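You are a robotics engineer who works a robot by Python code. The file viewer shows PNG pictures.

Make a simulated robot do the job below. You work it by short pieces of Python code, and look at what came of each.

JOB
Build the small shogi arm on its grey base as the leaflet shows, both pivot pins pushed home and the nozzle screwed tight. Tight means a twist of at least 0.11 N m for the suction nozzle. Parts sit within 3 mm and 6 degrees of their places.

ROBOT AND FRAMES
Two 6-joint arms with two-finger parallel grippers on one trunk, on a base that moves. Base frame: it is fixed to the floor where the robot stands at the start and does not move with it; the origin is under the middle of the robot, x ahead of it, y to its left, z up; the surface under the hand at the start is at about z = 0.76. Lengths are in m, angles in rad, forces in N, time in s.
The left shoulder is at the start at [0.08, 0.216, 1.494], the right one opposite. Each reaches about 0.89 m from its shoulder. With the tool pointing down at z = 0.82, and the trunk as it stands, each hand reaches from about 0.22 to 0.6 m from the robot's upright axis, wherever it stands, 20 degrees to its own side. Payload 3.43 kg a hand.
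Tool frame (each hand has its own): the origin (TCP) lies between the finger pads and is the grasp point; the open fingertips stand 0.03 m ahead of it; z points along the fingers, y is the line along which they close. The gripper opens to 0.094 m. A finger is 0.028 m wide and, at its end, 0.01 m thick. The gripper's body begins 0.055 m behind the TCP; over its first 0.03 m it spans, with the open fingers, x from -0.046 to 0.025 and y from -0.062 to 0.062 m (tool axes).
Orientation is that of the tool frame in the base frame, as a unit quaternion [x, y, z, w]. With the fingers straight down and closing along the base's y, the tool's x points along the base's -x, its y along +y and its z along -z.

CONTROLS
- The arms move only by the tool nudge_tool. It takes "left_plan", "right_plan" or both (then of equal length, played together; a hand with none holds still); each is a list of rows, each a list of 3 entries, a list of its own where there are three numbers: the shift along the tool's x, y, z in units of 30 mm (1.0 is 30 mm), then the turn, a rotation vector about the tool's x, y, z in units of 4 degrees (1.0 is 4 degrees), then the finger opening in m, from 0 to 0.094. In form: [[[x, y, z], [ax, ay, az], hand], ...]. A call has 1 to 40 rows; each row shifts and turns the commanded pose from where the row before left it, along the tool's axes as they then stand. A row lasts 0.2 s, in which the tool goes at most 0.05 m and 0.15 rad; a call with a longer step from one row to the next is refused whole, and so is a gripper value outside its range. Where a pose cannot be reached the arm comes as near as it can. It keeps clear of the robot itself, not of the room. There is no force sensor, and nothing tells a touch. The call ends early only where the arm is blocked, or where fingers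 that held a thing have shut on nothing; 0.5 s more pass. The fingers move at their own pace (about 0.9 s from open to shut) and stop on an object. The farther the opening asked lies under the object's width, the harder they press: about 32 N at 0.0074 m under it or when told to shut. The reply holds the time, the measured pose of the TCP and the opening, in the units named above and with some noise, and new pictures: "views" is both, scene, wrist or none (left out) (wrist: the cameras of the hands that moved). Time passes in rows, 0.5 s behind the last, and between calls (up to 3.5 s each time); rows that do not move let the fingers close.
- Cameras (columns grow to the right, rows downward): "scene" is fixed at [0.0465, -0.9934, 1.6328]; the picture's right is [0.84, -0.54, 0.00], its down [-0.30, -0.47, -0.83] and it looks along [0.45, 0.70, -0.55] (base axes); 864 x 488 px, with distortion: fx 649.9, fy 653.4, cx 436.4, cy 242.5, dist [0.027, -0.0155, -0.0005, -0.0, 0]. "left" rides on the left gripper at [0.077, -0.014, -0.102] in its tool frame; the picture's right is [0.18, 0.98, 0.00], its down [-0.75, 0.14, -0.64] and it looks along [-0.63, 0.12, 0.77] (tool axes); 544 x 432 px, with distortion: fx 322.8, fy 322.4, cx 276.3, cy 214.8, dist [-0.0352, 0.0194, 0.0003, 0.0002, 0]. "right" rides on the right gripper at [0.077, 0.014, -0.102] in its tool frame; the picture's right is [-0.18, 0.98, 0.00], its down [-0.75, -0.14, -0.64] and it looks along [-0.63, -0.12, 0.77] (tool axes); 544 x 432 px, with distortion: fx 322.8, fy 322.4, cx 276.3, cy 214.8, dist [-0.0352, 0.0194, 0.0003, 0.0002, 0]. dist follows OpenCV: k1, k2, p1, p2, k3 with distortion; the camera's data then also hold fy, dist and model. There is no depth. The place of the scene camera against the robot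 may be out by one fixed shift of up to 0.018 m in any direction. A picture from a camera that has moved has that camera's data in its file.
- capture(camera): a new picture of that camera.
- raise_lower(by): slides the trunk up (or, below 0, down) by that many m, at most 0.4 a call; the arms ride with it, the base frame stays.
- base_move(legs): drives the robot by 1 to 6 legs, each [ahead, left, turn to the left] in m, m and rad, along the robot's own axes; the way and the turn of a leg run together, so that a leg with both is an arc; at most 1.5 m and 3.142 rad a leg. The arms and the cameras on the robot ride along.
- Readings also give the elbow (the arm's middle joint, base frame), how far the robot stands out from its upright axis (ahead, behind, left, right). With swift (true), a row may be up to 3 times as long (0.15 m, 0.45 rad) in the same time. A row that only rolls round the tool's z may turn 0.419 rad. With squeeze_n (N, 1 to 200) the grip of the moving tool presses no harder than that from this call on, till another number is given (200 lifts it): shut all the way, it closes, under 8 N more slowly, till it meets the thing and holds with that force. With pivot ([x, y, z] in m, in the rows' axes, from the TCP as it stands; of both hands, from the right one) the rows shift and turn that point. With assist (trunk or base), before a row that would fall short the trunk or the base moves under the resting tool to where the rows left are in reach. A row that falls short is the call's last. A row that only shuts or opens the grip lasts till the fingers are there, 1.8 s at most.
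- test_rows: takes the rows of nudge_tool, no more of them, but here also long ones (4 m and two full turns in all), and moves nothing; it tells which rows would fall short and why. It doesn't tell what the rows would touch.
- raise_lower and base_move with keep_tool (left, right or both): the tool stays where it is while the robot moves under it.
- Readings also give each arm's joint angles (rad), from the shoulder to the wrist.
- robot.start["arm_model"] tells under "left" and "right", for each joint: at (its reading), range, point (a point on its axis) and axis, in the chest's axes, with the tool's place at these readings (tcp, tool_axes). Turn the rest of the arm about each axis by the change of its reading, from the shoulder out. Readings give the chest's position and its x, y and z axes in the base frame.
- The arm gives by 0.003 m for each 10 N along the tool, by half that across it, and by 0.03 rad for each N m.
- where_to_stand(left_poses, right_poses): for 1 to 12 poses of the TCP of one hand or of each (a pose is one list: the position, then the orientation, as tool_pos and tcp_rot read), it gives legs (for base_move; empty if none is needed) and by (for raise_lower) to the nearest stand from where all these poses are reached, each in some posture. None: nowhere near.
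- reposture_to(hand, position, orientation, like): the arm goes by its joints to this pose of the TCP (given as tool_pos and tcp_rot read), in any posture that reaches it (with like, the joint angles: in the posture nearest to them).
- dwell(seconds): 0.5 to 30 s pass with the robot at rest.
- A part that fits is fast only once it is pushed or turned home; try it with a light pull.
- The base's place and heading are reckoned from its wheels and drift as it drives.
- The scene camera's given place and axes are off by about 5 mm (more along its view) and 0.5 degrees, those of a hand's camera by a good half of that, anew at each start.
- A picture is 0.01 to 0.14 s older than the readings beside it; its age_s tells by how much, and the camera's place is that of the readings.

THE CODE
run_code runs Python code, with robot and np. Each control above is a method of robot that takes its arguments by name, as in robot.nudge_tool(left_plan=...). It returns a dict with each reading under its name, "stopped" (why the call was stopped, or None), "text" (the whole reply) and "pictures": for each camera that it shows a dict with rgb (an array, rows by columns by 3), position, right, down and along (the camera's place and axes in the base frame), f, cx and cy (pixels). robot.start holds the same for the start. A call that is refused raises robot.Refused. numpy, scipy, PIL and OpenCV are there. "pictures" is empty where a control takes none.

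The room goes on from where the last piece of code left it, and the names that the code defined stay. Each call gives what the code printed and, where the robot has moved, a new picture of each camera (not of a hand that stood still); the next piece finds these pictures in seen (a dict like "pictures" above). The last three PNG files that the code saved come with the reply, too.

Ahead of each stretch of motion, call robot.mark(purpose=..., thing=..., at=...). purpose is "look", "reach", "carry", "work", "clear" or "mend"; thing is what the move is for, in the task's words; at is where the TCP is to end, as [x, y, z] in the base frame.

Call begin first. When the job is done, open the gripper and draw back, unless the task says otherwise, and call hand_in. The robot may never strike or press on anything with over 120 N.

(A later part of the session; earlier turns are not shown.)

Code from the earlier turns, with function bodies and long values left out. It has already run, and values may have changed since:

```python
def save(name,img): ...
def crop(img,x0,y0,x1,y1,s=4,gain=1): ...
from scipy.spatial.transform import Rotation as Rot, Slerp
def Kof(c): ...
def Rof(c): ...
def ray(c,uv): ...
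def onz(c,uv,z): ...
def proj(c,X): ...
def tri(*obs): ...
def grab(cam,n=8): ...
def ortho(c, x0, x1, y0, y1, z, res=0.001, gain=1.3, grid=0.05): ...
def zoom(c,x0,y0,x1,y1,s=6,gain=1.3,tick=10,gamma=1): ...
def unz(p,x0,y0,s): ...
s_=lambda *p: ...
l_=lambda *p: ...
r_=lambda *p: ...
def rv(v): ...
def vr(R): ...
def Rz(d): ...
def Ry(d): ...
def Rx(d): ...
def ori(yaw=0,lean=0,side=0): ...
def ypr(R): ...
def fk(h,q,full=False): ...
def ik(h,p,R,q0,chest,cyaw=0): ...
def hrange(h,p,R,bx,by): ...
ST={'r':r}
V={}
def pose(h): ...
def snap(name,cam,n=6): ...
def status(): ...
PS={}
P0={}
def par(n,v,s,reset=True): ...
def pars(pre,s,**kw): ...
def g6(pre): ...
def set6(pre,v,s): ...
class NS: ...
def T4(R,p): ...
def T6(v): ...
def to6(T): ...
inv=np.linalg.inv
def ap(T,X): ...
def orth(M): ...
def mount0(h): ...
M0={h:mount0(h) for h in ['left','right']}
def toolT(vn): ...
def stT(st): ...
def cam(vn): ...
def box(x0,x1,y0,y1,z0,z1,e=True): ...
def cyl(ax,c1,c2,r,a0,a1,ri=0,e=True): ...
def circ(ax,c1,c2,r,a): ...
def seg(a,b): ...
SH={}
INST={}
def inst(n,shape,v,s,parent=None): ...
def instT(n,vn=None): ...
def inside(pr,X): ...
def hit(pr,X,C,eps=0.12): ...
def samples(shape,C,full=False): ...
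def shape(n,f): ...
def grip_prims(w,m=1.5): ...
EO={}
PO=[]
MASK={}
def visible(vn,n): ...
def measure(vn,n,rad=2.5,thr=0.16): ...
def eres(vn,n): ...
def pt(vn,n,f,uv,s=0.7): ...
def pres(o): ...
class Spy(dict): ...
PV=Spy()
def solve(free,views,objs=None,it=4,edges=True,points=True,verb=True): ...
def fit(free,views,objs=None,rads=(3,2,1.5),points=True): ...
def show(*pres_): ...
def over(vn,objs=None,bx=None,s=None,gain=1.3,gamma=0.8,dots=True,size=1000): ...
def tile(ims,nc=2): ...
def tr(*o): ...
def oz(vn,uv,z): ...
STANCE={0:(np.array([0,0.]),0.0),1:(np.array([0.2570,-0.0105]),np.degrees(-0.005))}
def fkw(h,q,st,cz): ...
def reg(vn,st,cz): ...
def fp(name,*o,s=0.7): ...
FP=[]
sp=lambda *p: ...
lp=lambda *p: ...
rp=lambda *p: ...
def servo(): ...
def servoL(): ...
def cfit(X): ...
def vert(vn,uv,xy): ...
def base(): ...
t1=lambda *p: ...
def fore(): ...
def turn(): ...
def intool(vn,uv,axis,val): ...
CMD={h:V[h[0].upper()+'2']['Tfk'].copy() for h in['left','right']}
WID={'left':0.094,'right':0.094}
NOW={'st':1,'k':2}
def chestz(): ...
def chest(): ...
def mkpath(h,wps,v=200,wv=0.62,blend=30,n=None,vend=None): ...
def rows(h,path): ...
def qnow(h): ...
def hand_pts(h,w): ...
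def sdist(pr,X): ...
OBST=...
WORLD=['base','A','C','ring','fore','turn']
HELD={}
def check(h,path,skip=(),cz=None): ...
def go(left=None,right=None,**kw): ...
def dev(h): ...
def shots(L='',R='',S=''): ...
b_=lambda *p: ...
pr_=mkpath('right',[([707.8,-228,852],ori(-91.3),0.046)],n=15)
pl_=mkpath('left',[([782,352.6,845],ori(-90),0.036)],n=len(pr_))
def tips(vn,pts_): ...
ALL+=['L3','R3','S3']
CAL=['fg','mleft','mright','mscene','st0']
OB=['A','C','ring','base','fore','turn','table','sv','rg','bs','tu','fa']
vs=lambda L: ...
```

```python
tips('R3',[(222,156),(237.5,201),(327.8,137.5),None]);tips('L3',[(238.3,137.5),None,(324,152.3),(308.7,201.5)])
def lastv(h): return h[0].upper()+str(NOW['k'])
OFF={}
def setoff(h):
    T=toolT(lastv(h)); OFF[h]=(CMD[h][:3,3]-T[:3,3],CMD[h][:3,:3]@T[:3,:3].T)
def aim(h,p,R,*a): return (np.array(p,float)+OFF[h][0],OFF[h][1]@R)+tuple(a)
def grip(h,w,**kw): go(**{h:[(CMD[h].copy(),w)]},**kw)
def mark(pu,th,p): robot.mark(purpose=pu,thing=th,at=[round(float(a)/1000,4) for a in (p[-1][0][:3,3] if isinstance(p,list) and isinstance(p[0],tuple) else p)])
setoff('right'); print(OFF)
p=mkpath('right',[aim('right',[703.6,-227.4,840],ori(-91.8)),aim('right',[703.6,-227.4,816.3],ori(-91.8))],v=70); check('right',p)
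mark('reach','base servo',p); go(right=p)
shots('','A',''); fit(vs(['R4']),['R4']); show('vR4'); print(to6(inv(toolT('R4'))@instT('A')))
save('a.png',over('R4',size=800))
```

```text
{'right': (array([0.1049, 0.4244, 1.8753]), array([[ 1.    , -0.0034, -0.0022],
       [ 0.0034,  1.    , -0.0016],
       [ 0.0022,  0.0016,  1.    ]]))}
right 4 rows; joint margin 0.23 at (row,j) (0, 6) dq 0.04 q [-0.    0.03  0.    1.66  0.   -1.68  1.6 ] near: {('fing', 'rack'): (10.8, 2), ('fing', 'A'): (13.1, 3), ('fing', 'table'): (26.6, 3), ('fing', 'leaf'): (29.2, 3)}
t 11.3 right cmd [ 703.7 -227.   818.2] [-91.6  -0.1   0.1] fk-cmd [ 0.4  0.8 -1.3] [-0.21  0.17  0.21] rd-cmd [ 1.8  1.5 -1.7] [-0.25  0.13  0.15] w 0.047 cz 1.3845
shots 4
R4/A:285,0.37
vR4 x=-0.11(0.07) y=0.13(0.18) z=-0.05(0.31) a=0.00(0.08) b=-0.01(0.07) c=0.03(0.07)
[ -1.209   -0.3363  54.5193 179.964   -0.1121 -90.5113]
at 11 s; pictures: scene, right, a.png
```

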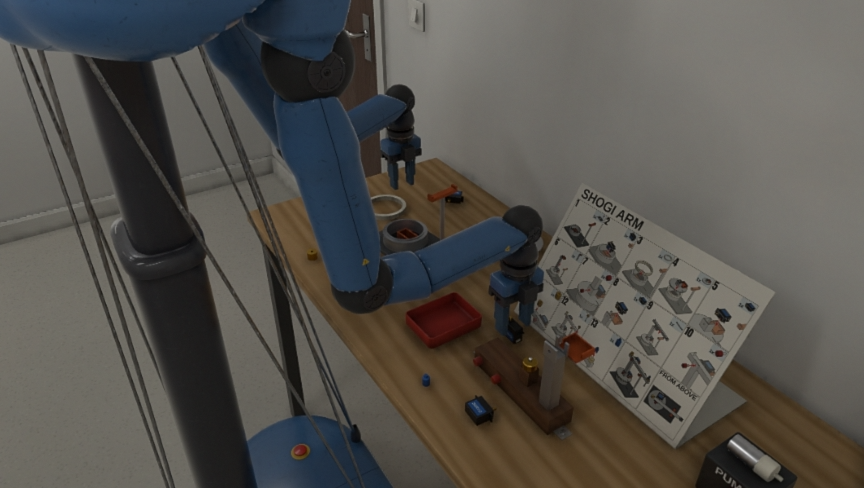

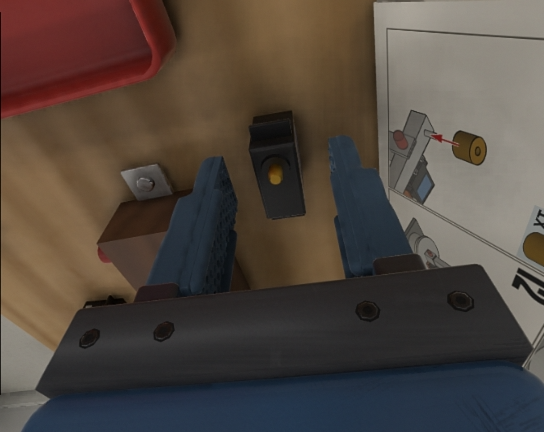

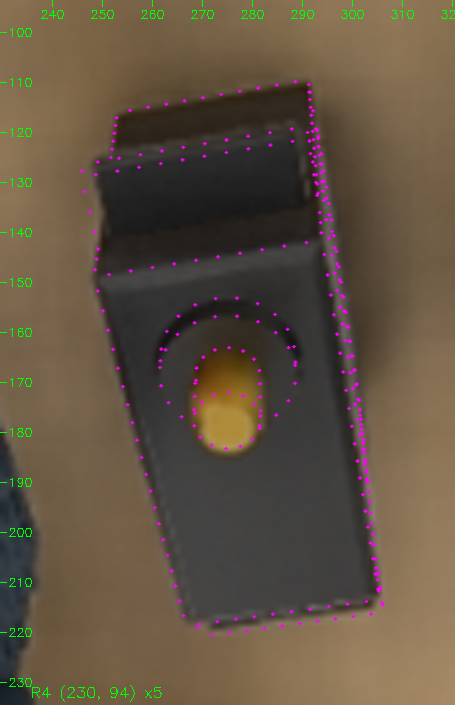

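```python
grip('right',0.0)
par('sv.TW',18,1)
_s0,_s1=servo,servoL
def servo2():
    s=NS('sv');o=_s0();o[1]=box(-s.TW/2,s.TW/2,-s.TL/2,s.TL/2,s.t0,s.t1);return o
def servoL2():
    s=NS('sv');o=_s1();o[1]=box(-s.t0,-s.t1,-s.TL/2,s.TL/2,(s.T-s.TW)/2,(s.T+s.TW)/2);return o
shape('servo',servo2);shape('servoL',servoL2)
def hold(h,n,new,vn,s=(1,1,0.5,1,1,1)):
    Tc=inv(toolT(vn))@instT(n); inst(new,INST[n][0],[0]*6,s,(h,Tc)); HELD[h]=(INST[n][0],Tc,new)
    if n in WORLD: WORLD.remove(n)
def inhand(n): return INST[n][1][1]@T6(g6(n))
shots('','Ah',''); hold('right','A','Ah','R5')
ALL+=['R4','R5']
fit(FP+OB+CAL+['Ah']+vs(ALL),ALL,rads=(2,1.5)); show('sv','Ah','fg','table','base','A'); print(to6(inhand('Ah')))
save('a.png',over('R5',size=800))
def toolfor(n,Tobj): return Tobj@inv(inhand(n))
setoff('right')
Tg=toolfor('Ah',instT('base')@T6([0,PV['bs.py'],48,0,0,0])); print(Tg[:3,3],ypr(Tg[:3,:3]))
c=CMD['right'][:3,3]
p=mkpath('right',[([c[0],c[1],872],None,None,130),([595,-90,885],),([595,95,885],Tg[:3,:3]),([640,155,880],),aim('right',Tg[:3,3]+[0,0,6],Tg[:3,:3]),aim('right',Tg[:3,3],Tg[:3,:3],None,40)],blend=40); check('right',p)
```

```text
t 12.2 right cmd [ 703.7 -227.   818.2] [-91.6  -0.1   0.1] fk-cmd [ 0.5  0.4 -0.4] [ 0.19 -0.06  0.2 ] rd-cmd [ 0.1  0.3 -2. ] [0.23 0.12 0.15] w 0.0192 cz 1.3845
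shots 5
L0/base:522,0.18 L0/ring:339,0.09 L0/fore:178,0.13 R0/base:302,0.20 R0/fore:103,0.14 S0/base:931,0.20 S0/ring:32,0.26 S0/fore:122,0.16 S0/turn:551,0.27 L1/base:84,0.14 L1/ring:213,0.09 L1/turn:524,0.13 R1/base:173,0.16 S1/base:708,0.22 S1/fore:187,0.17 L2/base:177,0.15 L2/ring:241,0.08 L2/turn:177,0.17 R2/base:132,0.23 L3/ring:261,0.09 L3/base:42,0.21 S3/base:890,0.25 S3/fore:55,0.50 R0/A:271,0.19 S0/A:274,0.28 S0/C:198,0.32 L1/C:276,0.18 R1/A:276,0.25 L2/C:274,0.22 R2/A:277,0.19 L3/C:215,0.24 R3/A:273,0.22 R4/A:267,0.25 R5/Ah:166,0.24
sv T=19.59(0.08) L=39.63(0.13) H=34.40(0.15) t0=25.63(0.18) t1=27.73(0.16) TL=52.80(0.18) sy=10.03(0.10) br=5.93(0.07) bh=3.01(0.18) sr=2.92(0.06) sh=9.77(0.23) ly=16.08(0.14) l0=3.12(0.18) l1=21.23(0.18) TW=17.40(0.16)
Ah x=0.11(0.24) y=-0.61(0.38) z=-0.01(0.48) a=-0.11(0.27) b=0.55(0.26) c=-0.19(0.48)
fg x=13.70(0.11) z=27.64(0.76) dy=0.53(0.14)
table z=762.20(0.69)
base x=691.01(0.32) y=176.94(0.29) c=8.11(0.09)
A x=703.60(0.31) y=-227.49(0.38) c=-1.90(0.14)
[  -1.6695   -0.6684   55.429  -179.2709    0.3935  -90.6648]
[692.2265 168.0587 865.641 ] [-81.2326  -0.3936   0.729 ]
right 18 rows; joint margin 0.11 at (row,j) (8, 6) dq 0.16 q [-0.84  0.51  0.    1.13 -0.   -1.63  2.26] near: {('fing', 'rack'): (23.9, 0), ('load', 'table'): (7.3, 0), ('load', 'tray'): (29.4, 4), ('body', 'base'): (14.9, 11), ('load', 'base'): (13.4, 15)}
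at 12 s; pictures: scene, right, a.png
```

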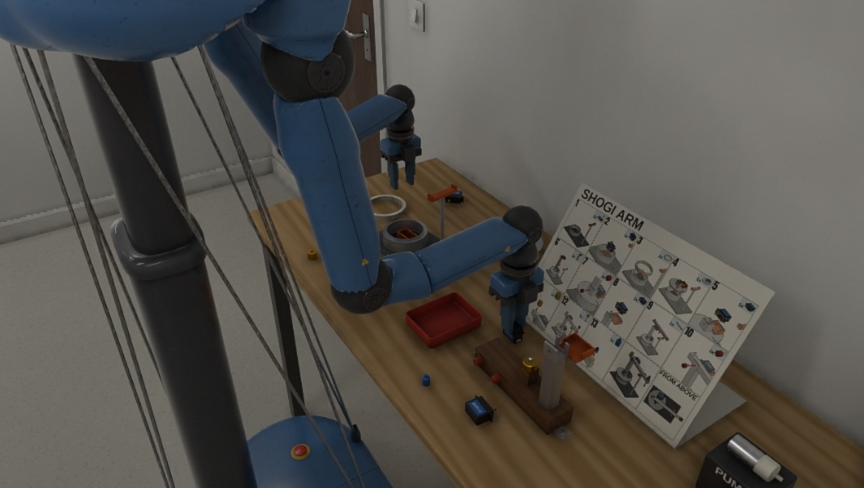

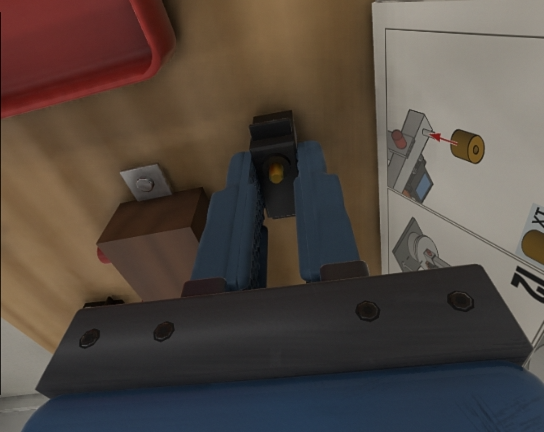

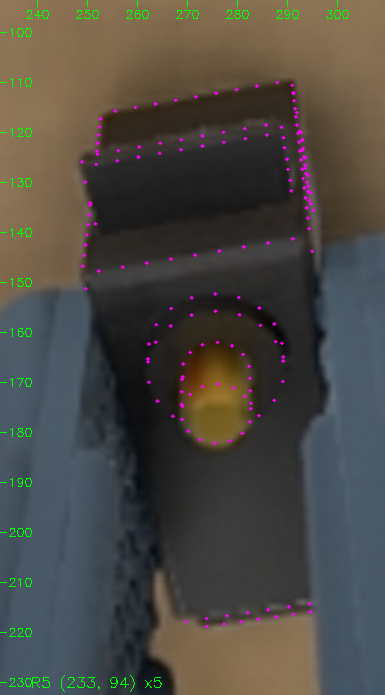

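```python
Rg=ori(-81.7)
p=mkpath('right',[([c[0],c[1],872],None,None,130),([580,-80,885],),([580,100,885],Rg),([635,160,880],),aim('right',Tg[:3,3]+[0,0,6],Rg),aim('right',Tg[:3,3]-[0,0,3],Rg,None,40)],blend=40); check('right',p)
mark('carry','base servo',p); go(right=p)
shots('','Ah base','base')
ALL+=['R6']
fit(['Ah','vR6'],['R6'],rads=(5,3,2)); show('Ah','vR6')
save('a.png',over('R6',size=1400))
```

```text
right 18 rows; joint margin 0.10 at (row,j) (8, 6) dq 0.17 q [-0.84  0.52  0.    1.1  -0.   -1.62  2.27] near: {('fing', 'rack'): (23.9, 0), ('load', 'table'): (8.0, 0), ('load', 'tray'): (29.2, 3), ('body', 'base'): (24.8, 11), ('load', 'base'): (11.7, 17)}
STOPPED t: 16.6
left_tool_pos: [0.7822, 0.3519, 0.8452]
left_tcp_rot: [0.707, 0.707, -0.001, 0.001]
left_width: 0.0371
left_joint angles: [0.328, 0.318, 0.0, 1.365, 0.002, -1.682, -1.894]
left_elbow: [0.4785, 0.2528, 1.0502]
right_tool_pos: [0.6946, 0.1698, 0.8623]
right_tcp_rot: [0.655, 0.756, -0.003, 0.0]
right_width: 0.0
right_joint angles: [-0.841, 0.532, 0.0, 1.082, -0.002, -1.62, 2.265]
right_elbow: [0.4811, -0.0674, 1.0946]
right joints allow a turn about the tool's z of: [0.698, -5.236]
trunk travel left (down, up): [-0.716, 0.124]
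robot x, y, heading: [0.2574, -0.0084, -0.003]
stands out: [0.572, 0.384, 0.47, 0.314]
chest position: [0.2575, -0.0106, 1.3848]
chest axes: [[1.0, -0.0051, -0.0001], [0.0051, 1.0, -0.0001], [0.0001, 0.0001, 1.0]]
stopped in row 18 (right hand): the held thing left the tool; the commanded pose is now the measured one
t 16.6 right cmd [691.7 167.7 863.1] [-81.9   0.2  -0.1] fk-cmd [ 1.9  1.2 -0.2] [-0.14  0.08  0.02] rd-cmd [ 2.9  2.1 -0.8] [-0.07  0.17  0.09] w 0.0 cz 1.3845
shots 6
R6/Ah:92,0.35 R6/base:575,0.25
Ah x=-1.06(0.22) y=0.21(0.28) z=0.03(0.48) a=1.19(0.46) b=1.87(0.40) c=-0.22(0.72)
vR6 x=1.25(0.09) y=0.24(0.08) z=-2.11(0.12) a=0.07(0.07) b=-0.06(0.07) c=0.01(0.07)
at 17 s; pictures: scene, right, a.png
```

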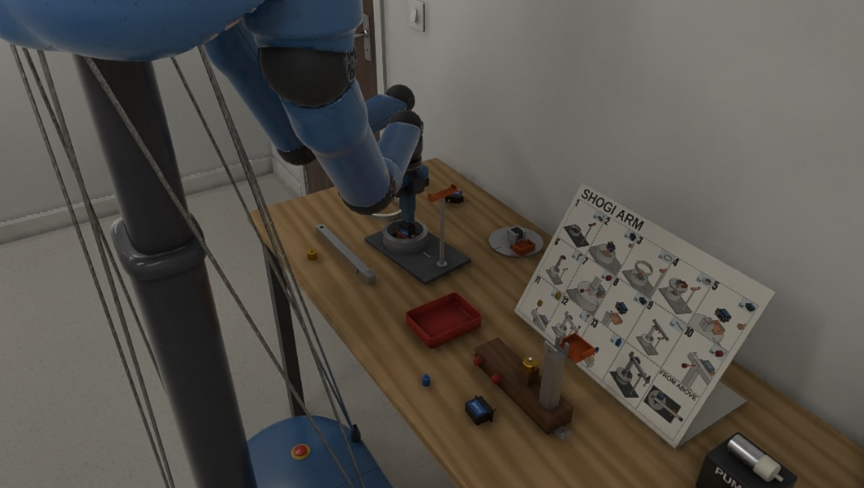

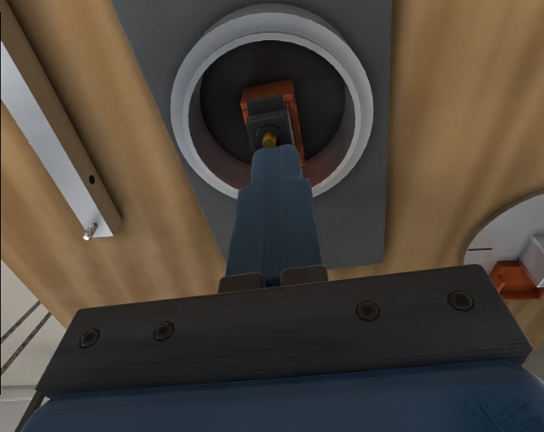

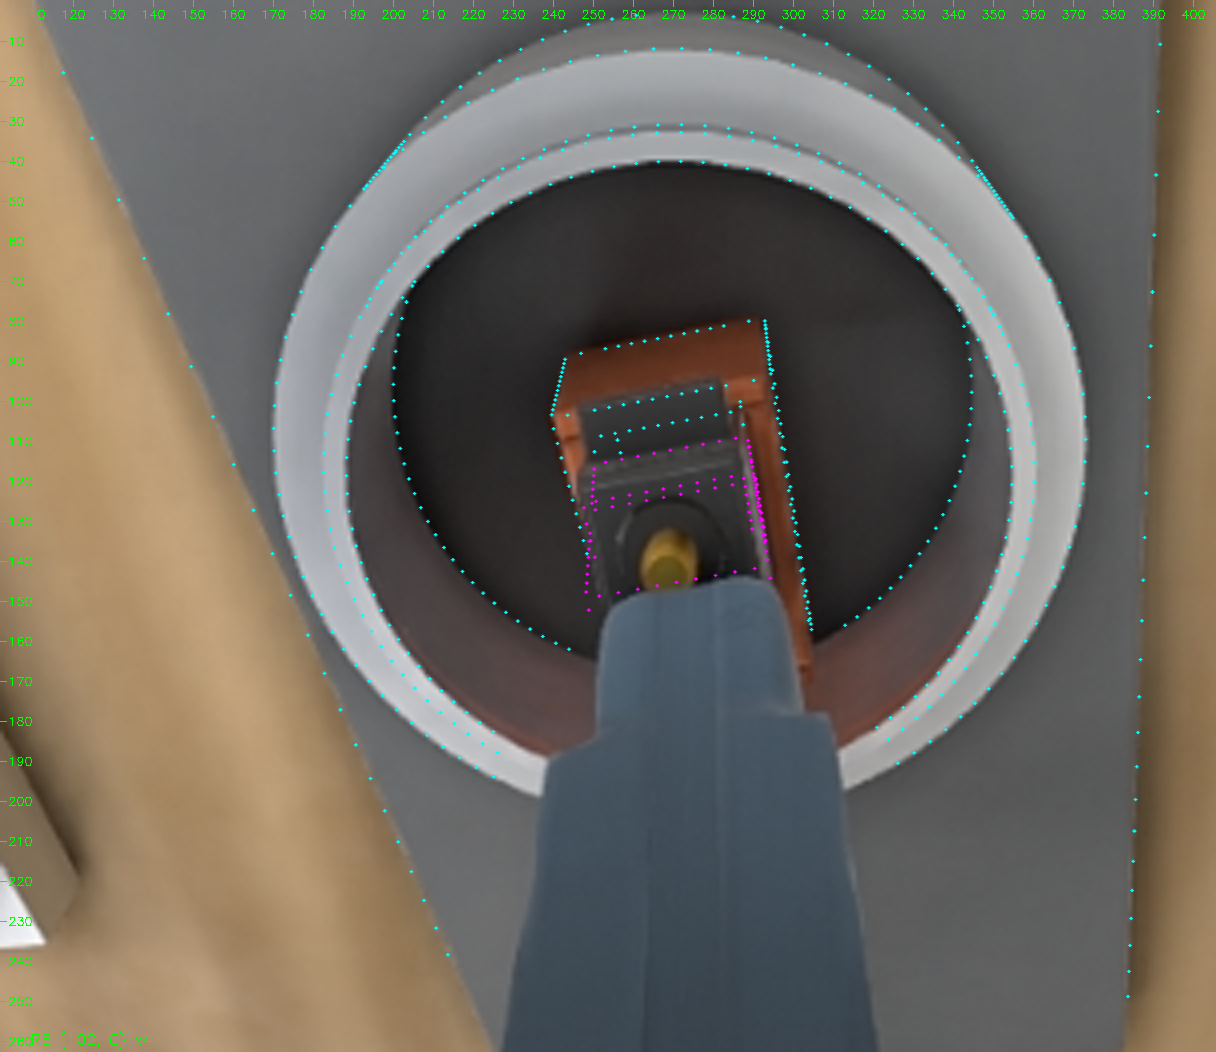

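```python
HELD.pop('right'); EO.pop(('R6','Ah'))
inst('A2','servo',[0,-10.2,28,0,0,0],[2,2,10,5,5,5],'base')
V['R6']['objs']=['A2','base'];V['S6']['objs']=['A2','base'];MASK['S6']=[(330,90,432,222)]
pt('R6','A2',lambda:[0,PV['sv.sy'],PV['sv.H']+PV['sv.sh']],(268.5,143.5))
pt('R6','A2',lambda:[PV['sv.TW']/2,PV['sv.TL']/2,PV['sv.t1']],(282,95.5));pt('R6','A2',lambda:[-PV['sv.TW']/2,PV['sv.TL']/2,PV['sv.t1']],(246,101.5))
solve(['A2'],['R6'],['A2']); show('A2'); del PO[-3:]
fit(['A2','vR6'],['R6','S6'],rads=(3,2,1.5)); show('A2','vR6')
save('a.png',tile([over('R6',bx=(225,70,320,180),size=900),over('R6',bx=(225,70,320,180),size=900,dots=False,gain=2),over('S6',bx=(375,200,440,260),size=900,gain=2),over('S6',bx=(375,200,440,260),size=900,gain=2,dots=False)]))
```

```text
A2 x=-0.11(1.37) y=-9.76(0.97) z=21.72(4.27) a=-5.17(2.89) b=-0.27(1.71) c=-0.97(1.39)
R6/base:563,0.24 R6/A2:115,0.39 S6/A2:139,0.56 S6/base:859,0.21
A2 x=0.38(0.43) y=-8.20(0.59) z=23.55(0.51) a=-4.01(0.95) b=-0.27(0.64) c=-0.41(0.61)
vR6 x=1.24(0.09) y=0.21(0.08) z=-2.11(0.12) a=0.07(0.07) b=-0.06(0.07) c=0.01(0.07)
at 17 s; pictures: a.png
```

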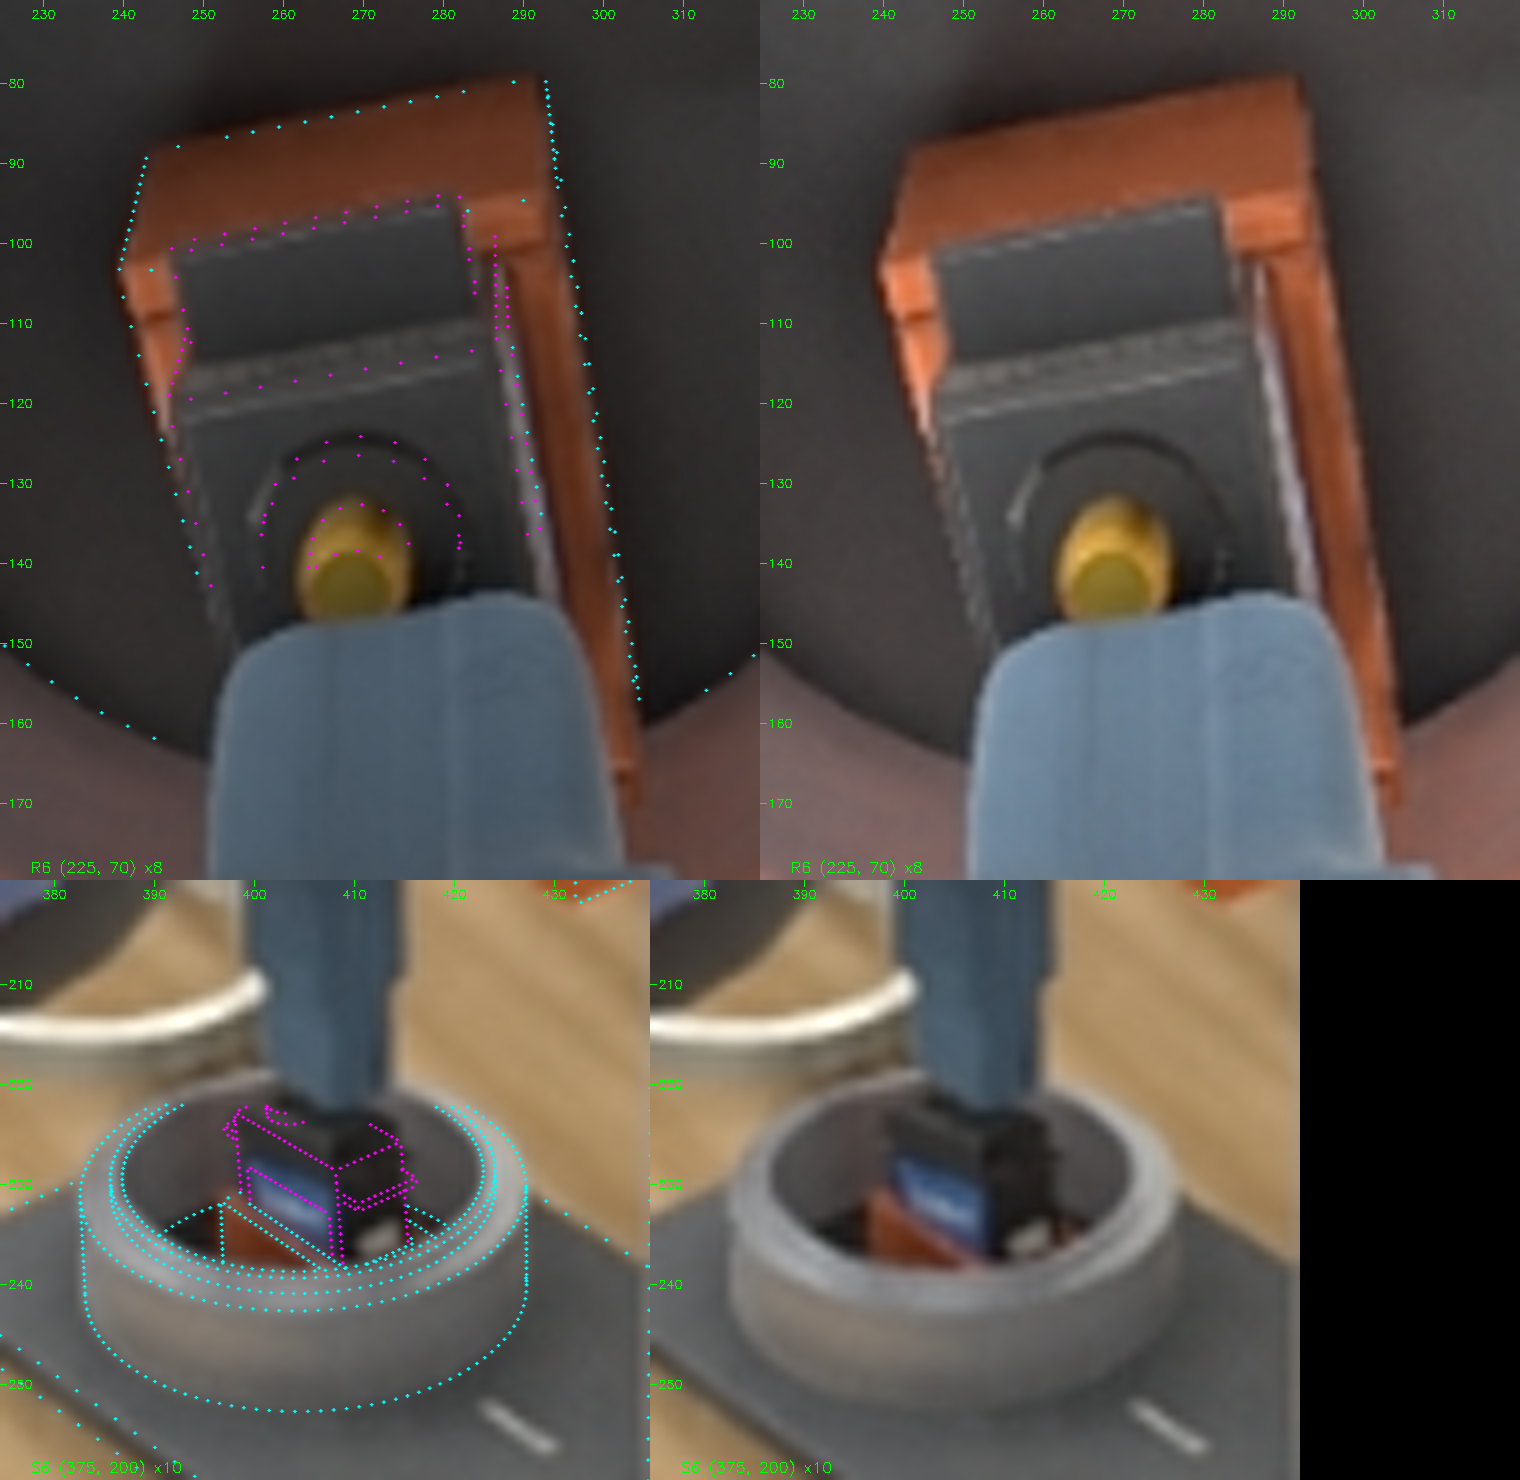

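```python
for h in['left','right']: pars('j'+h,0.15,q1=0,q2=0,q4=0,q5=0,q6=0,q7=0,k2=(0,0.3))
def jac(vn):
    c=V[vn];p,R,pts,axs=fk(c['cam'],c['q'],True);J=np.r_[np.cross(axs,p-pts).T*1000*np.pi/180,axs.T][:,[0,1,3,4,5,6]]
    r=np.linalg.norm((pts[5]-pts[1])[:2]);return np.c_[J,J[:,1]*(r-0.45)/0.3]
def toolT(vn):
    c=V[vn]
    if 'J' not in c: c['J']=jac(vn)
    j=NS('j'+c['cam']); d=g6('v'+vn)+c['J']@[j.q1,j.q2,j.q4,j.q5,j.q6,j.q7,j.k2]; T=c['T'].copy()
    T[:3,:3]=rv(np.radians(d[3:]))@T[:3,:3]; T[:3,3]+=d[:3]
    return stT(c['st'])@T
CAL+=['jleft','jright']
fit(FP+OB+CAL+['Ah','A2']+vs(ALL),ALL+['S6'],rads=(2,1.5)); show('A2','base','bs','table',*CAL,'vR6')
CMD['right']=V['R6']['Tfk'].copy(); setoff('right'); print(toolT('R6')[:3,3],OFF['right'][0])
B=instT('base')
a=ap(B,[0,-22,0]);z=toolT('R6')[2,3]
p=mkpath('right',[aim('right',[a[0],a[1],z],ori(-81.9)),aim('right',[a[0],a[1],841],ori(-81.9),None,25)],v=40,blend=20); check('right',p)
mark('mend','base servo',p); go(right=p)
shots('','A3 base','A3 base'); inst('A3','servo',[0,-10.2,17,0,0,0],[1,1,10,3,2,2],'base');MASK['S7']=[(330,90,432,229)]
fit(['vR7'],['R7'],['base'],rads=(5,3,2)); fit(['A3','vR7'],['R7'],rads=(4,3,2)); show('A3','vR7'); print(toolT('R7')[:3,3])
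save('a.png',over('R7',bx=(200,90,350,220),size=1000))
```

```text
L0/base:524,0.18 L0/ring:338,0.09 L0/fore:178,0.13 R0/base:308,0.16 R0/fore:103,0.14 S0/base:929,0.21 S0/ring:32,0.28 S0/fore:122,0.17 S0/turn:552,0.27 L1/base:84,0.13 L1/ring:214,0.08 L1/turn:527,0.13 R1/base:173,0.16 S1/base:706,0.22 S1/fore:187,0.17 L2/base:176,0.14 L2/ring:242,0.08 L2/turn:178,0.16 R2/base:132,0.23 L3/ring:261,0.08 L3/base:41,0.18 S3/base:889,0.25 S3/fore:56,0.51 R0/A:271,0.19 S0/A:272,0.27 S0/C:197,0.32 L1/C:276,0.18 R1/A:274,0.25 L2/C:274,0.19 R2/A:276,0.19 L3/C:216,0.20 R3/A:273,0.21 R4/A:268,0.25 R5/Ah:167,0.24 R6/base:564,0.15 R6/A2:115,0.30 S6/A2:145,0.57 S6/base:857,0.20
A2 x=0.68(0.43) y=-8.50(0.66) z=24.62(0.59) a=-5.32(1.09) b=-0.37(0.65) c=0.20(0.59)
base x=690.51(0.68) y=176.13(0.71) c=8.25(0.12)
bs hx=69.30(0.14) y0=-159.44(0.26) y1=74.40(0.20) h=9.91(0.18) R=53.66(0.11) H=38.23(0.21) lr=46.39(0.10) ri=43.51(0.09) lh=42.48(0.21) px=14.50(0.08) pix=10.22(0.15) py=-10.27(0.38) pl=24.35(0.39) pil=20.54(0.36) ph=33.51(0.23) pf=12.00(0.00) qx=0.05(0.20) qy=-135.07(0.25) fr=11.89(0.08) fh=14.83(0.30) qr=4.88(0.08) rz=199.09(0.50) rt=7.35(0.42) rx=34.34(0.43) ry=7.72(0.27) re=2.66(0.59) rh=5.83(0.41) m0=-70.00(0.00) m1=-97.00(0.00)
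table z=762.52(0.88)
fg x=13.73(0.11) z=27.83(0.77) dy=0.61(0.15)
mleft x=-0.37(0.31) y=-2.93(0.56) z=-0.76(0.74) a=0.00(0.10) b=-0.02(0.11) c=-0.08(0.11)
mright x=-0.75(0.32) y=-3.12(0.55) z=-3.02(0.60) a=0.06(0.10) b=-0.11(0.11) c=-0.12(0.11)
mscene x=-4.17(2.62) y=-11.68(1.95) z=6.92(2.44) a=0.23(0.07) b=-0.29(0.10) c=-0.44(0.07)
st0 x=0.94(0.64) y=-1.15(0.73) c=-0.04(0.08)
jleft q1=-0.09(0.11) q2=-0.05(0.10) q4=0.06(0.12) q5=-0.07(0.09) q6=-0.06(0.11) q7=0.02(0.12) k2=-0.13(0.25)
jright q1=0.05(0.09) q2=-0.06(0.09) q4=0.06(0.12) q5=-0.09(0.08) q6=0.13(0.11) q7=-0.03(0.12) k2=-0.18(0.12)
vR6 x=0.34(0.44) y=0.25(0.43) z=-0.56(0.43) a=0.00(0.08) b=-0.00(0.07) c=0.00(0.07)
[694.2838 168.3912 861.6235] [-0.7238  0.5138  1.2579]
right 7 rows; joint margin 0.37 at (row,j) (1, 6) dq 0.04 q [-0.82  0.5   0.    1.08  0.   -1.57  2.25] near: {('fing', 'base'): (9.8, 6)}
t 18.3 right cmd [692.9 154.9 842.3] [-81.9  -0.   -0.1] fk-cmd [-0.2  1.4  0.6] [ 0.09 -0.37  0.  ] rd-cmd [-0.1  0.5  0. ] [ 0.   -0.12 -0.1 ] w 0.0 cz 1.3845
shots 7
R7/base:477,0.19
R7/base:473,0.19 R7/A3:156,0.36
A3 x=0.19(0.14) y=-9.39(0.52) z=20.26(1.19) a=-1.79(1.12) b=0.36(0.28) c=0.85(0.45)
vR7 x=-0.07(0.07) y=-0.75(0.06) z=-1.19(0.10) a=-0.04(0.07) b=0.05(0.06) c=-0.01(0.07)
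[693.0918 154.8326 841.0887]
at 18 s; pictures: scene, right, a.png
```

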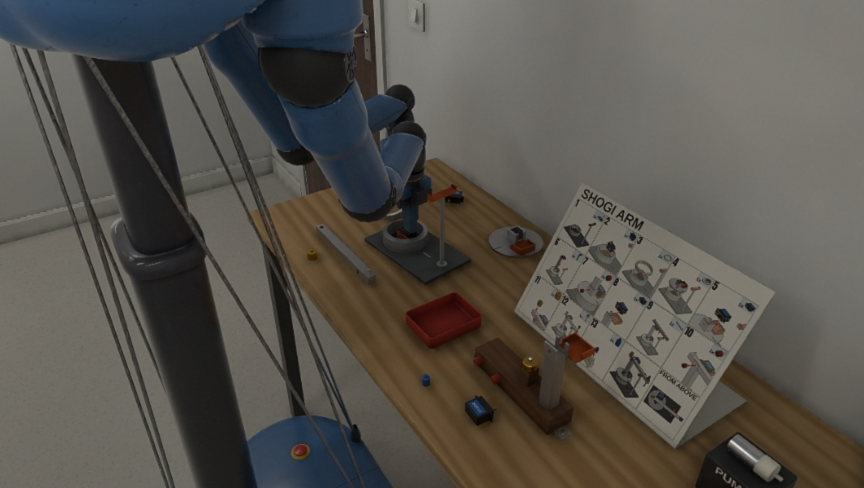

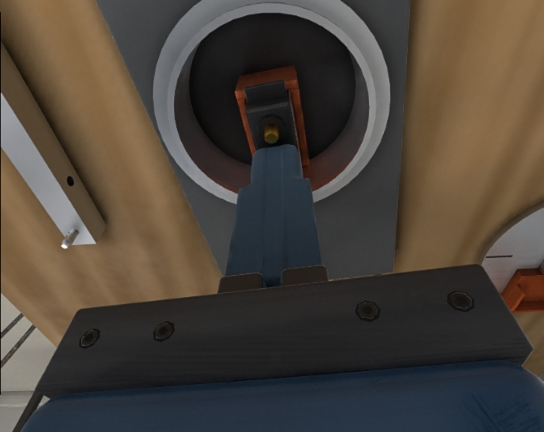

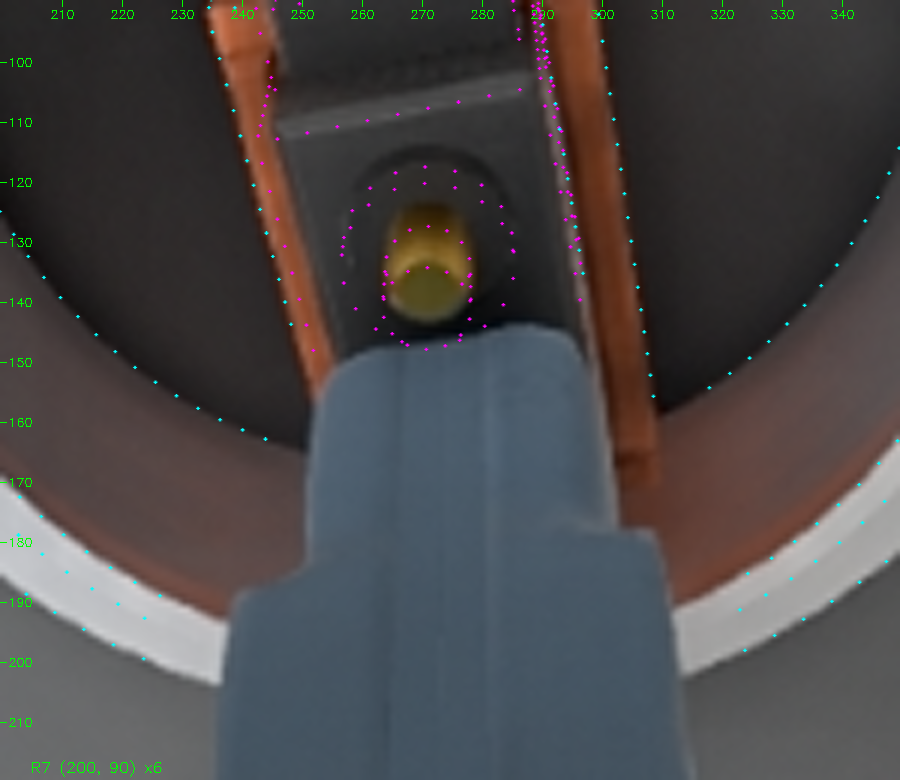

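```python
for z0 in(8,10,12,14,16):
    inst('A3','servo',[0,-10.1,z0,0,0,0],[.4,.3,10,.5,.5,1],'base'); fit(['A3'],['R7'],['A3'],rads=(2,1.5,1.5)); show('A3')
print(vert('R7',(270.7,138),B[:2,3])-PV['table.z'])
inst('A3','servo',[0,-10.1,10,0,0,0],[.4,.3,10,.5,.5,1],'base'); fit(['A3'],['R7'],['A3'],rads=(2,1.5,1.5))
save('a.png',tile([over('R7',bx=(220,55,320,175),size=900,gain=1.8),over('S7',bx=(375,200,440,260),size=900,gain=2,dots=False)]))
```

```text
R7/A3:134,0.46
A3 x=0.05(0.17) y=-9.92(0.25) z=10.31(0.87) a=-0.30(0.43) b=-0.07(0.26) c=0.43(0.46)
R7/A3:155,0.28
A3 x=0.09(0.14) y=-9.90(0.23) z=11.88(0.77) a=-0.07(0.41) b=-0.07(0.23) c=0.34(0.39)
R7/A3:154,0.30
A3 x=0.10(0.15) y=-10.22(0.24) z=11.44(0.76) a=-0.02(0.41) b=-0.12(0.24) c=0.42(0.40)
R7/A3:145,0.39
A3 x=0.11(0.13) y=-10.05(0.24) z=14.73(0.91) a=0.04(0.44) b=-0.02(0.23) c=0.27(0.40)
R7/A3:147,0.40
A3 x=0.11(0.12) y=-10.03(0.25) z=15.39(0.89) a=0.02(0.44) b=-0.01(0.23) c=0.24(0.40)
[ -72.1197 -586.4197   57.3803]
R7/A3:155,0.28
at 18 s; pictures: a.png
```

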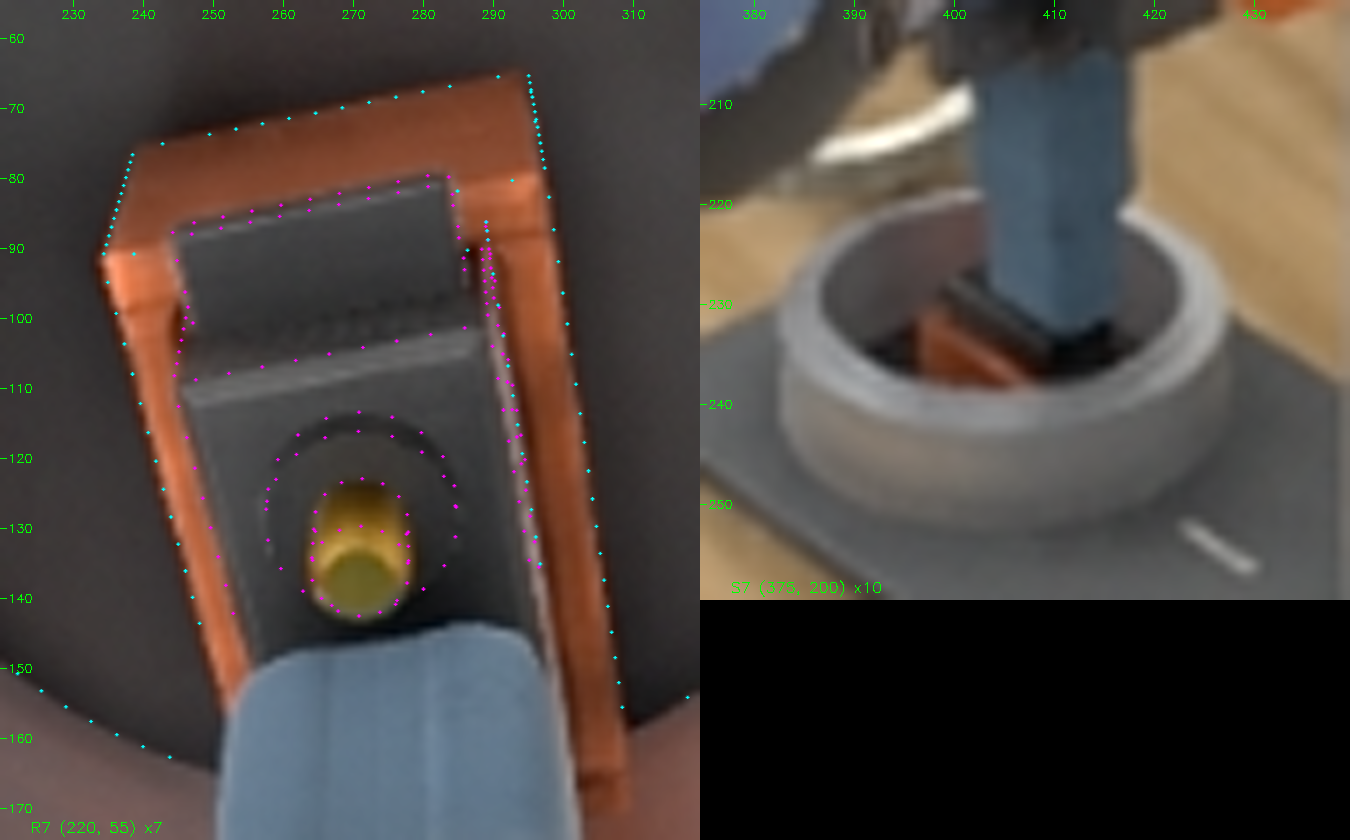

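```python
c=CMD['right'][:3,3]
p=mkpath('right',[(c+[0,0,-10],)],v=18,blend=20)
mark('work','base servo',p); go(right=p)
shots('','A4 base',''); inst('A4','servo',[0,-10.1,11,0,0,0],[.4,.3,10,.5,.5,1],'base')
fit(['vR8'],['R8'],['base'],rads=(6,4,2)); fit(['A4','vR8'],['R8'],rads=(3,2,1.5)); show('A4','vR8'); print(toolT('R8')[:3,3])
save('a.png',over('R8',bx=(220,55,320,175),size=900,gain=1.8))
```

```text
t 19.3 right cmd [692.9 154.9 832.3] [-81.9  -0.   -0.1] fk-cmd [0.4 0.5 4.9] [ 0.01 -0.29 -0.11] rd-cmd [1.1 0.6 4.5] [ 0.18 -0.27 -0.1 ] w 0.0 cz 1.3845
shots 8
R8/base:466,0.18
R8/base:466,0.18 R8/A4:140,0.29
A4 x=0.17(0.22) y=-10.04(0.24) z=11.04(0.76) a=-0.04(0.42) b=0.12(0.32) c=0.46(0.43)
vR8 x=-0.55(0.07) y=0.00(0.06) z=0.47(0.09) a=-0.01(0.07) b=0.01(0.06) c=0.02(0.07)
[693.1799 154.6605 837.0142]
at 19 s; pictures: scene, right, a.png
```

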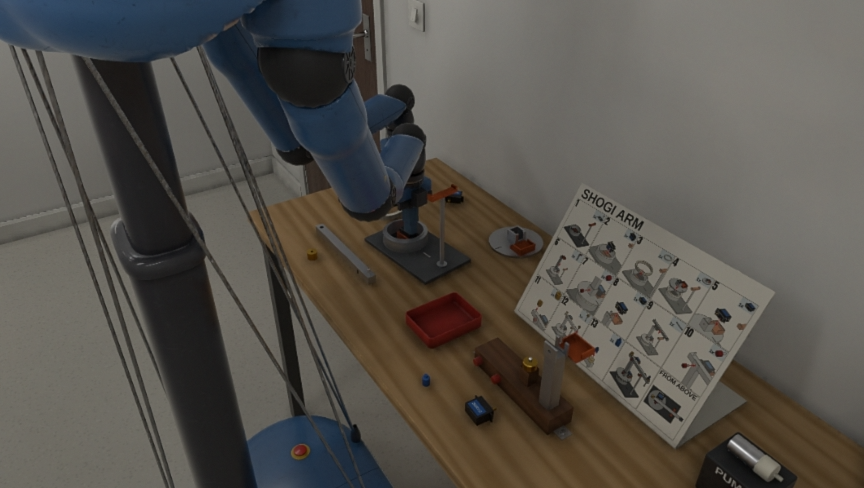

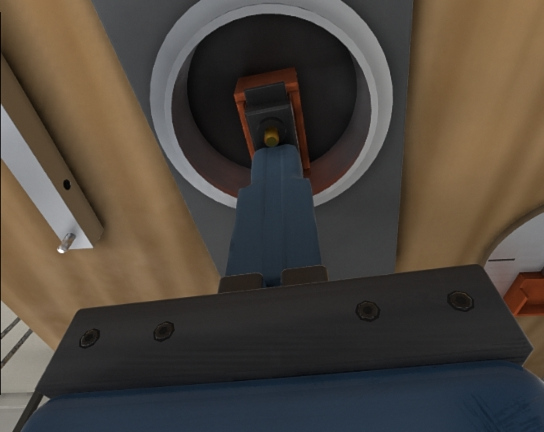

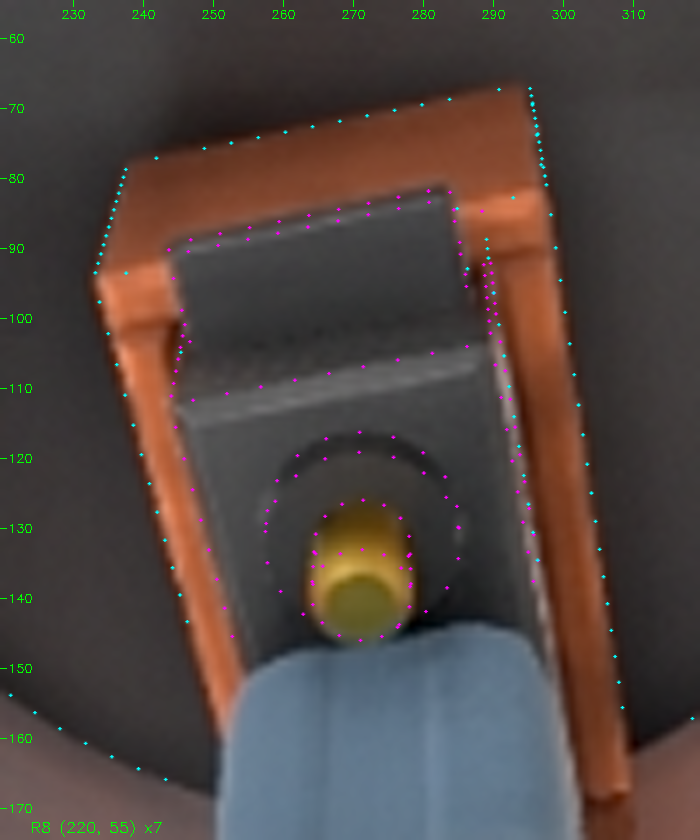

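```python
ALL+=['R7','R8']; V['R7']['objs']=['A4','base']; EO.pop(('R7','A3'),None)
for vn in['R6','R7','R8']:
    V[vn]['objs']+=['fore','turn']
    for k in 'xyz': PS['v'+vn+'.'+k]=0.8
fit(FP+OB+CAL+['Ah','A2','A4']+vs(ALL),ALL,rads=(3,2,1.5)); show('A4','base','ring','turn','fore','table','fg')
WORLD.append('A4'); setoff('left'); print(OFF['left'][0])
c=CMD['right'][:3,3]
pr_=mkpath('right',[([c[0]-3,c[1]+3,872],None,None,100),([630,158,885],),([580,100,888],),([578,-40,900],ori(-60,8)),([640,-255,985],ori(-10,38),0.05)],blend=40); check('right',pr_)
g=instT('ring')[:3,3]
pl_=mkpath('left',[aim('left',g+[50.5,0,60],ori(-90),0.032),aim('left',g+[50.5,0,30],ori(-90),None,40)],v=60); check('left',pl_)
for dz in(-140,):
    T=pr_[-1][0].copy();T[2,3]+=dz; check('right',[(T,0.05)],cz=1.3845+dz/1000)
print(robot.test_rows(right_plan=rows('right',pr_))['text'])
```

```text
L0/base:525,0.18 L0/ring:338,0.08 L0/fore:178,0.12 R0/base:318,0.14 R0/fore:103,0.17 S0/base:932,0.23 S0/ring:33,0.21 S0/fore:122,0.20 S0/turn:551,0.26 L1/base:83,0.13 L1/ring:214,0.07 L1/turn:527,0.14 R1/base:173,0.17 S1/base:713,0.24 S1/fore:186,0.19 L2/base:176,0.14 L2/ring:242,0.07 L2/turn:177,0.17 R2/base:132,0.27 L3/ring:261,0.07 L3/base:45,0.21 S3/base:888,0.26 S3/fore:57,0.50 R0/A:271,0.19 S0/A:272,0.26 S0/C:199,0.32 L1/C:276,0.20 R1/A:275,0.24 L2/C:274,0.22 R2/A:277,0.20 L3/C:216,0.19 R3/A:272,0.25 R4/A:268,0.28 R5/Ah:167,0.28 R6/base:557,0.12 R6/A2:122,0.27 R7/base:497,0.12 R8/base:493,0.12 R8/A4:142,0.28 R6/fore:100,0.18 R6/turn:41,0.41 R7/A4:145,0.27 R7/fore:87,0.23 R7/turn:21,0.32 R8/fore:87,0.26 R8/turn:17,0.51
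A4 x=0.23(0.16) y=-9.88(0.23) z=12.00(0.73) a=-0.12(0.40) b=-0.00(0.24) c=0.46(0.32)
base x=689.95(0.66) y=176.23(0.69) c=8.25(0.12)
ring x=727.42(0.84) y=351.77(0.84)
turn x=921.65(0.82) y=38.83(0.97) c=-88.27(0.34)
fore x=546.13(0.63) y=125.58(0.61) c=182.44(0.12)
table z=762.10(0.88)
fg x=13.74(0.11) z=27.63(0.77) dy=0.62(0.15)
[0.8884 0.2714 0.2528]
right 20 rows; joint margin 0.03 at (row,j) (9, 6) dq 0.23 q [ 0.03 -0.44  0.    2.46 -0.09 -1.36  0.13] near: {('fing', 'base'): (7.4, 0), ('fing', 'A4'): (-1.5, 0), ('body', 'base'): (23.7, 6)}
left 8 rows; joint margin 0.34 at (row,j) (0, 6) dq 0.03 q [ 0.33  0.32  0.    1.19 -0.   -1.51 -1.89] near: {('arm', 'other'): (11.6, 7), ('fing', 'ring'): (9.0, 7), ('fing', 'table'): (0.8, 7)}
right 1 rows; joint margin 0.10 at (row,j) (0, 4) dq 2.12 q [ 0.03 -0.44  0.    2.46 -0.09 -1.36  0.13] near: {('fing', 'rack'): (17.7, 0)}
every row is in reach
at 19 s; pictures: scene
```

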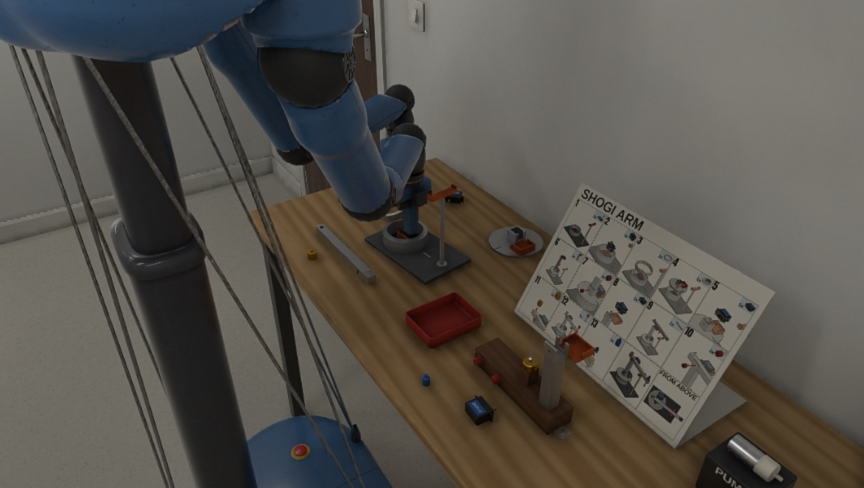

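```python
pr_=mkpath('right',[([c[0],c[1]-3,868],None,None,100),([625,135,875],),([578,90,880],),([578,-40,895],ori(-60,10)),([650,-255,985],ori(-10,38),0.05)],blend=40); check('right',pr_)
pl2=[(CMD['left'].copy(),WID['left'])]*8+pl_
mark('reach','ring',pl_); go(pl2,pr_)
shots('ring','','base'); fit(['vL9'],['L9'],rads=(5,3,2)); show('vL9'); print(to6(inv(toolT('L9'))@instT('ring')))
```

```text
right 19 rows; joint margin 0.05 at (row,j) (9, 6) dq 0.23 q [ 0.03 -0.41  0.    2.44 -0.09 -1.38  0.13] near: {('fing', 'base'): (6.7, 0), ('fing', 'A4'): (-1.3, 0), ('body', 'base'): (22.4, 5)}
t 23.5 left cmd [778.8 352.  792.4] [-89.9  -0.1   0.1] fk-cmd [ 0.  -0.3  0.9] [-0.28  0.16 -0.07] rd-cmd [1.  0.7 0.6] [-0.25  0.12 -0.07] w 0.0339 cz 1.3845
t 23.5 right cmd [ 650. -255.  985.] [-10.  38.   0.] fk-cmd [-1.1  0.1 -1.5] [ 0.2  -0.2   0.07] rd-cmd [ 0.3 -0.5 -1.4] [ 0.22 -0.24  0.13] w 0.0485 cz 1.3845
shots 9
L9/ring:291,0.13
vL9 x=0.69(0.06) y=0.26(0.08) z=0.50(0.12) a=0.01(0.07) b=-0.05(0.07) c=-0.01(0.08)
[  0.4425 -51.274   31.1998 179.8891  -0.1496 -89.9346]
at 23 s; pictures: scene, right, left
```

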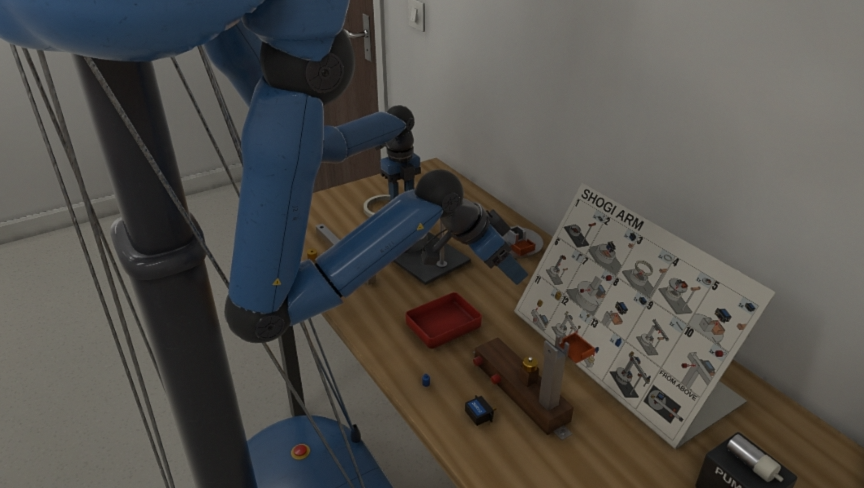

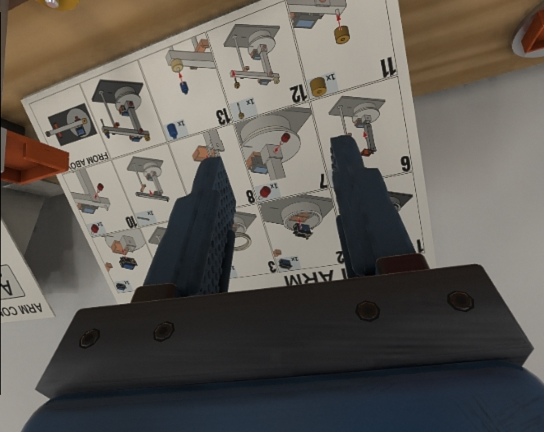

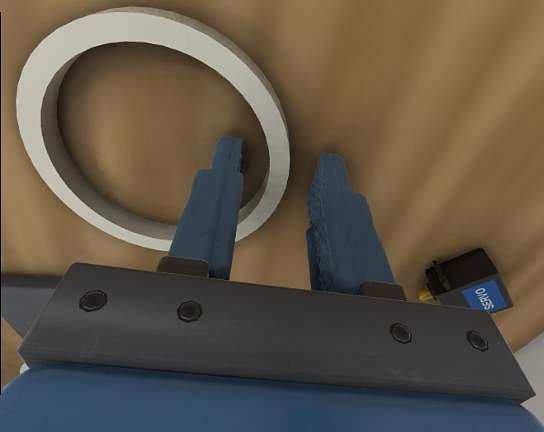

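```python
save('a.png',crop(V['R9']['rgb'],0,0,440,330,3.4,1.6)[::-1,::-1])
T=CMD['left'].copy();T[:3,3]+=[-0.6,0,-2.0]
go(left=[(T,0.022),(T,0.0)],squeeze_n=12)
shots('Rh','',''); hold('left','ring','Rh','L10',(1,1,2,3,3,0))
fit(['Rh'],['L10'],rads=(5,3,2,1.5)); show('Rh'); print(to6(inhand('Rh')))
```

```text
t 26.0 left cmd [778.2 352.  790.4] [-89.9  -0.1   0.1] fk-cmd [-0.1 -0.6  1.1] [-0.26  0.1  -0.13] rd-cmd [-0.4 -0.2  0.1] [-0.33  0.2  -0.07] w 0.0094 cz 1.3845
shots 10
L10/Rh:259,0.11
Rh x=-0.70(0.08) y=-0.38(0.06) z=-0.26(0.16) a=-0.02(0.14) b=0.04(0.15)
[  0.4985 -50.5961  29.0728 179.9413  -0.1161 -89.8839]
at 26 s; pictures: scene, left, a.png
```

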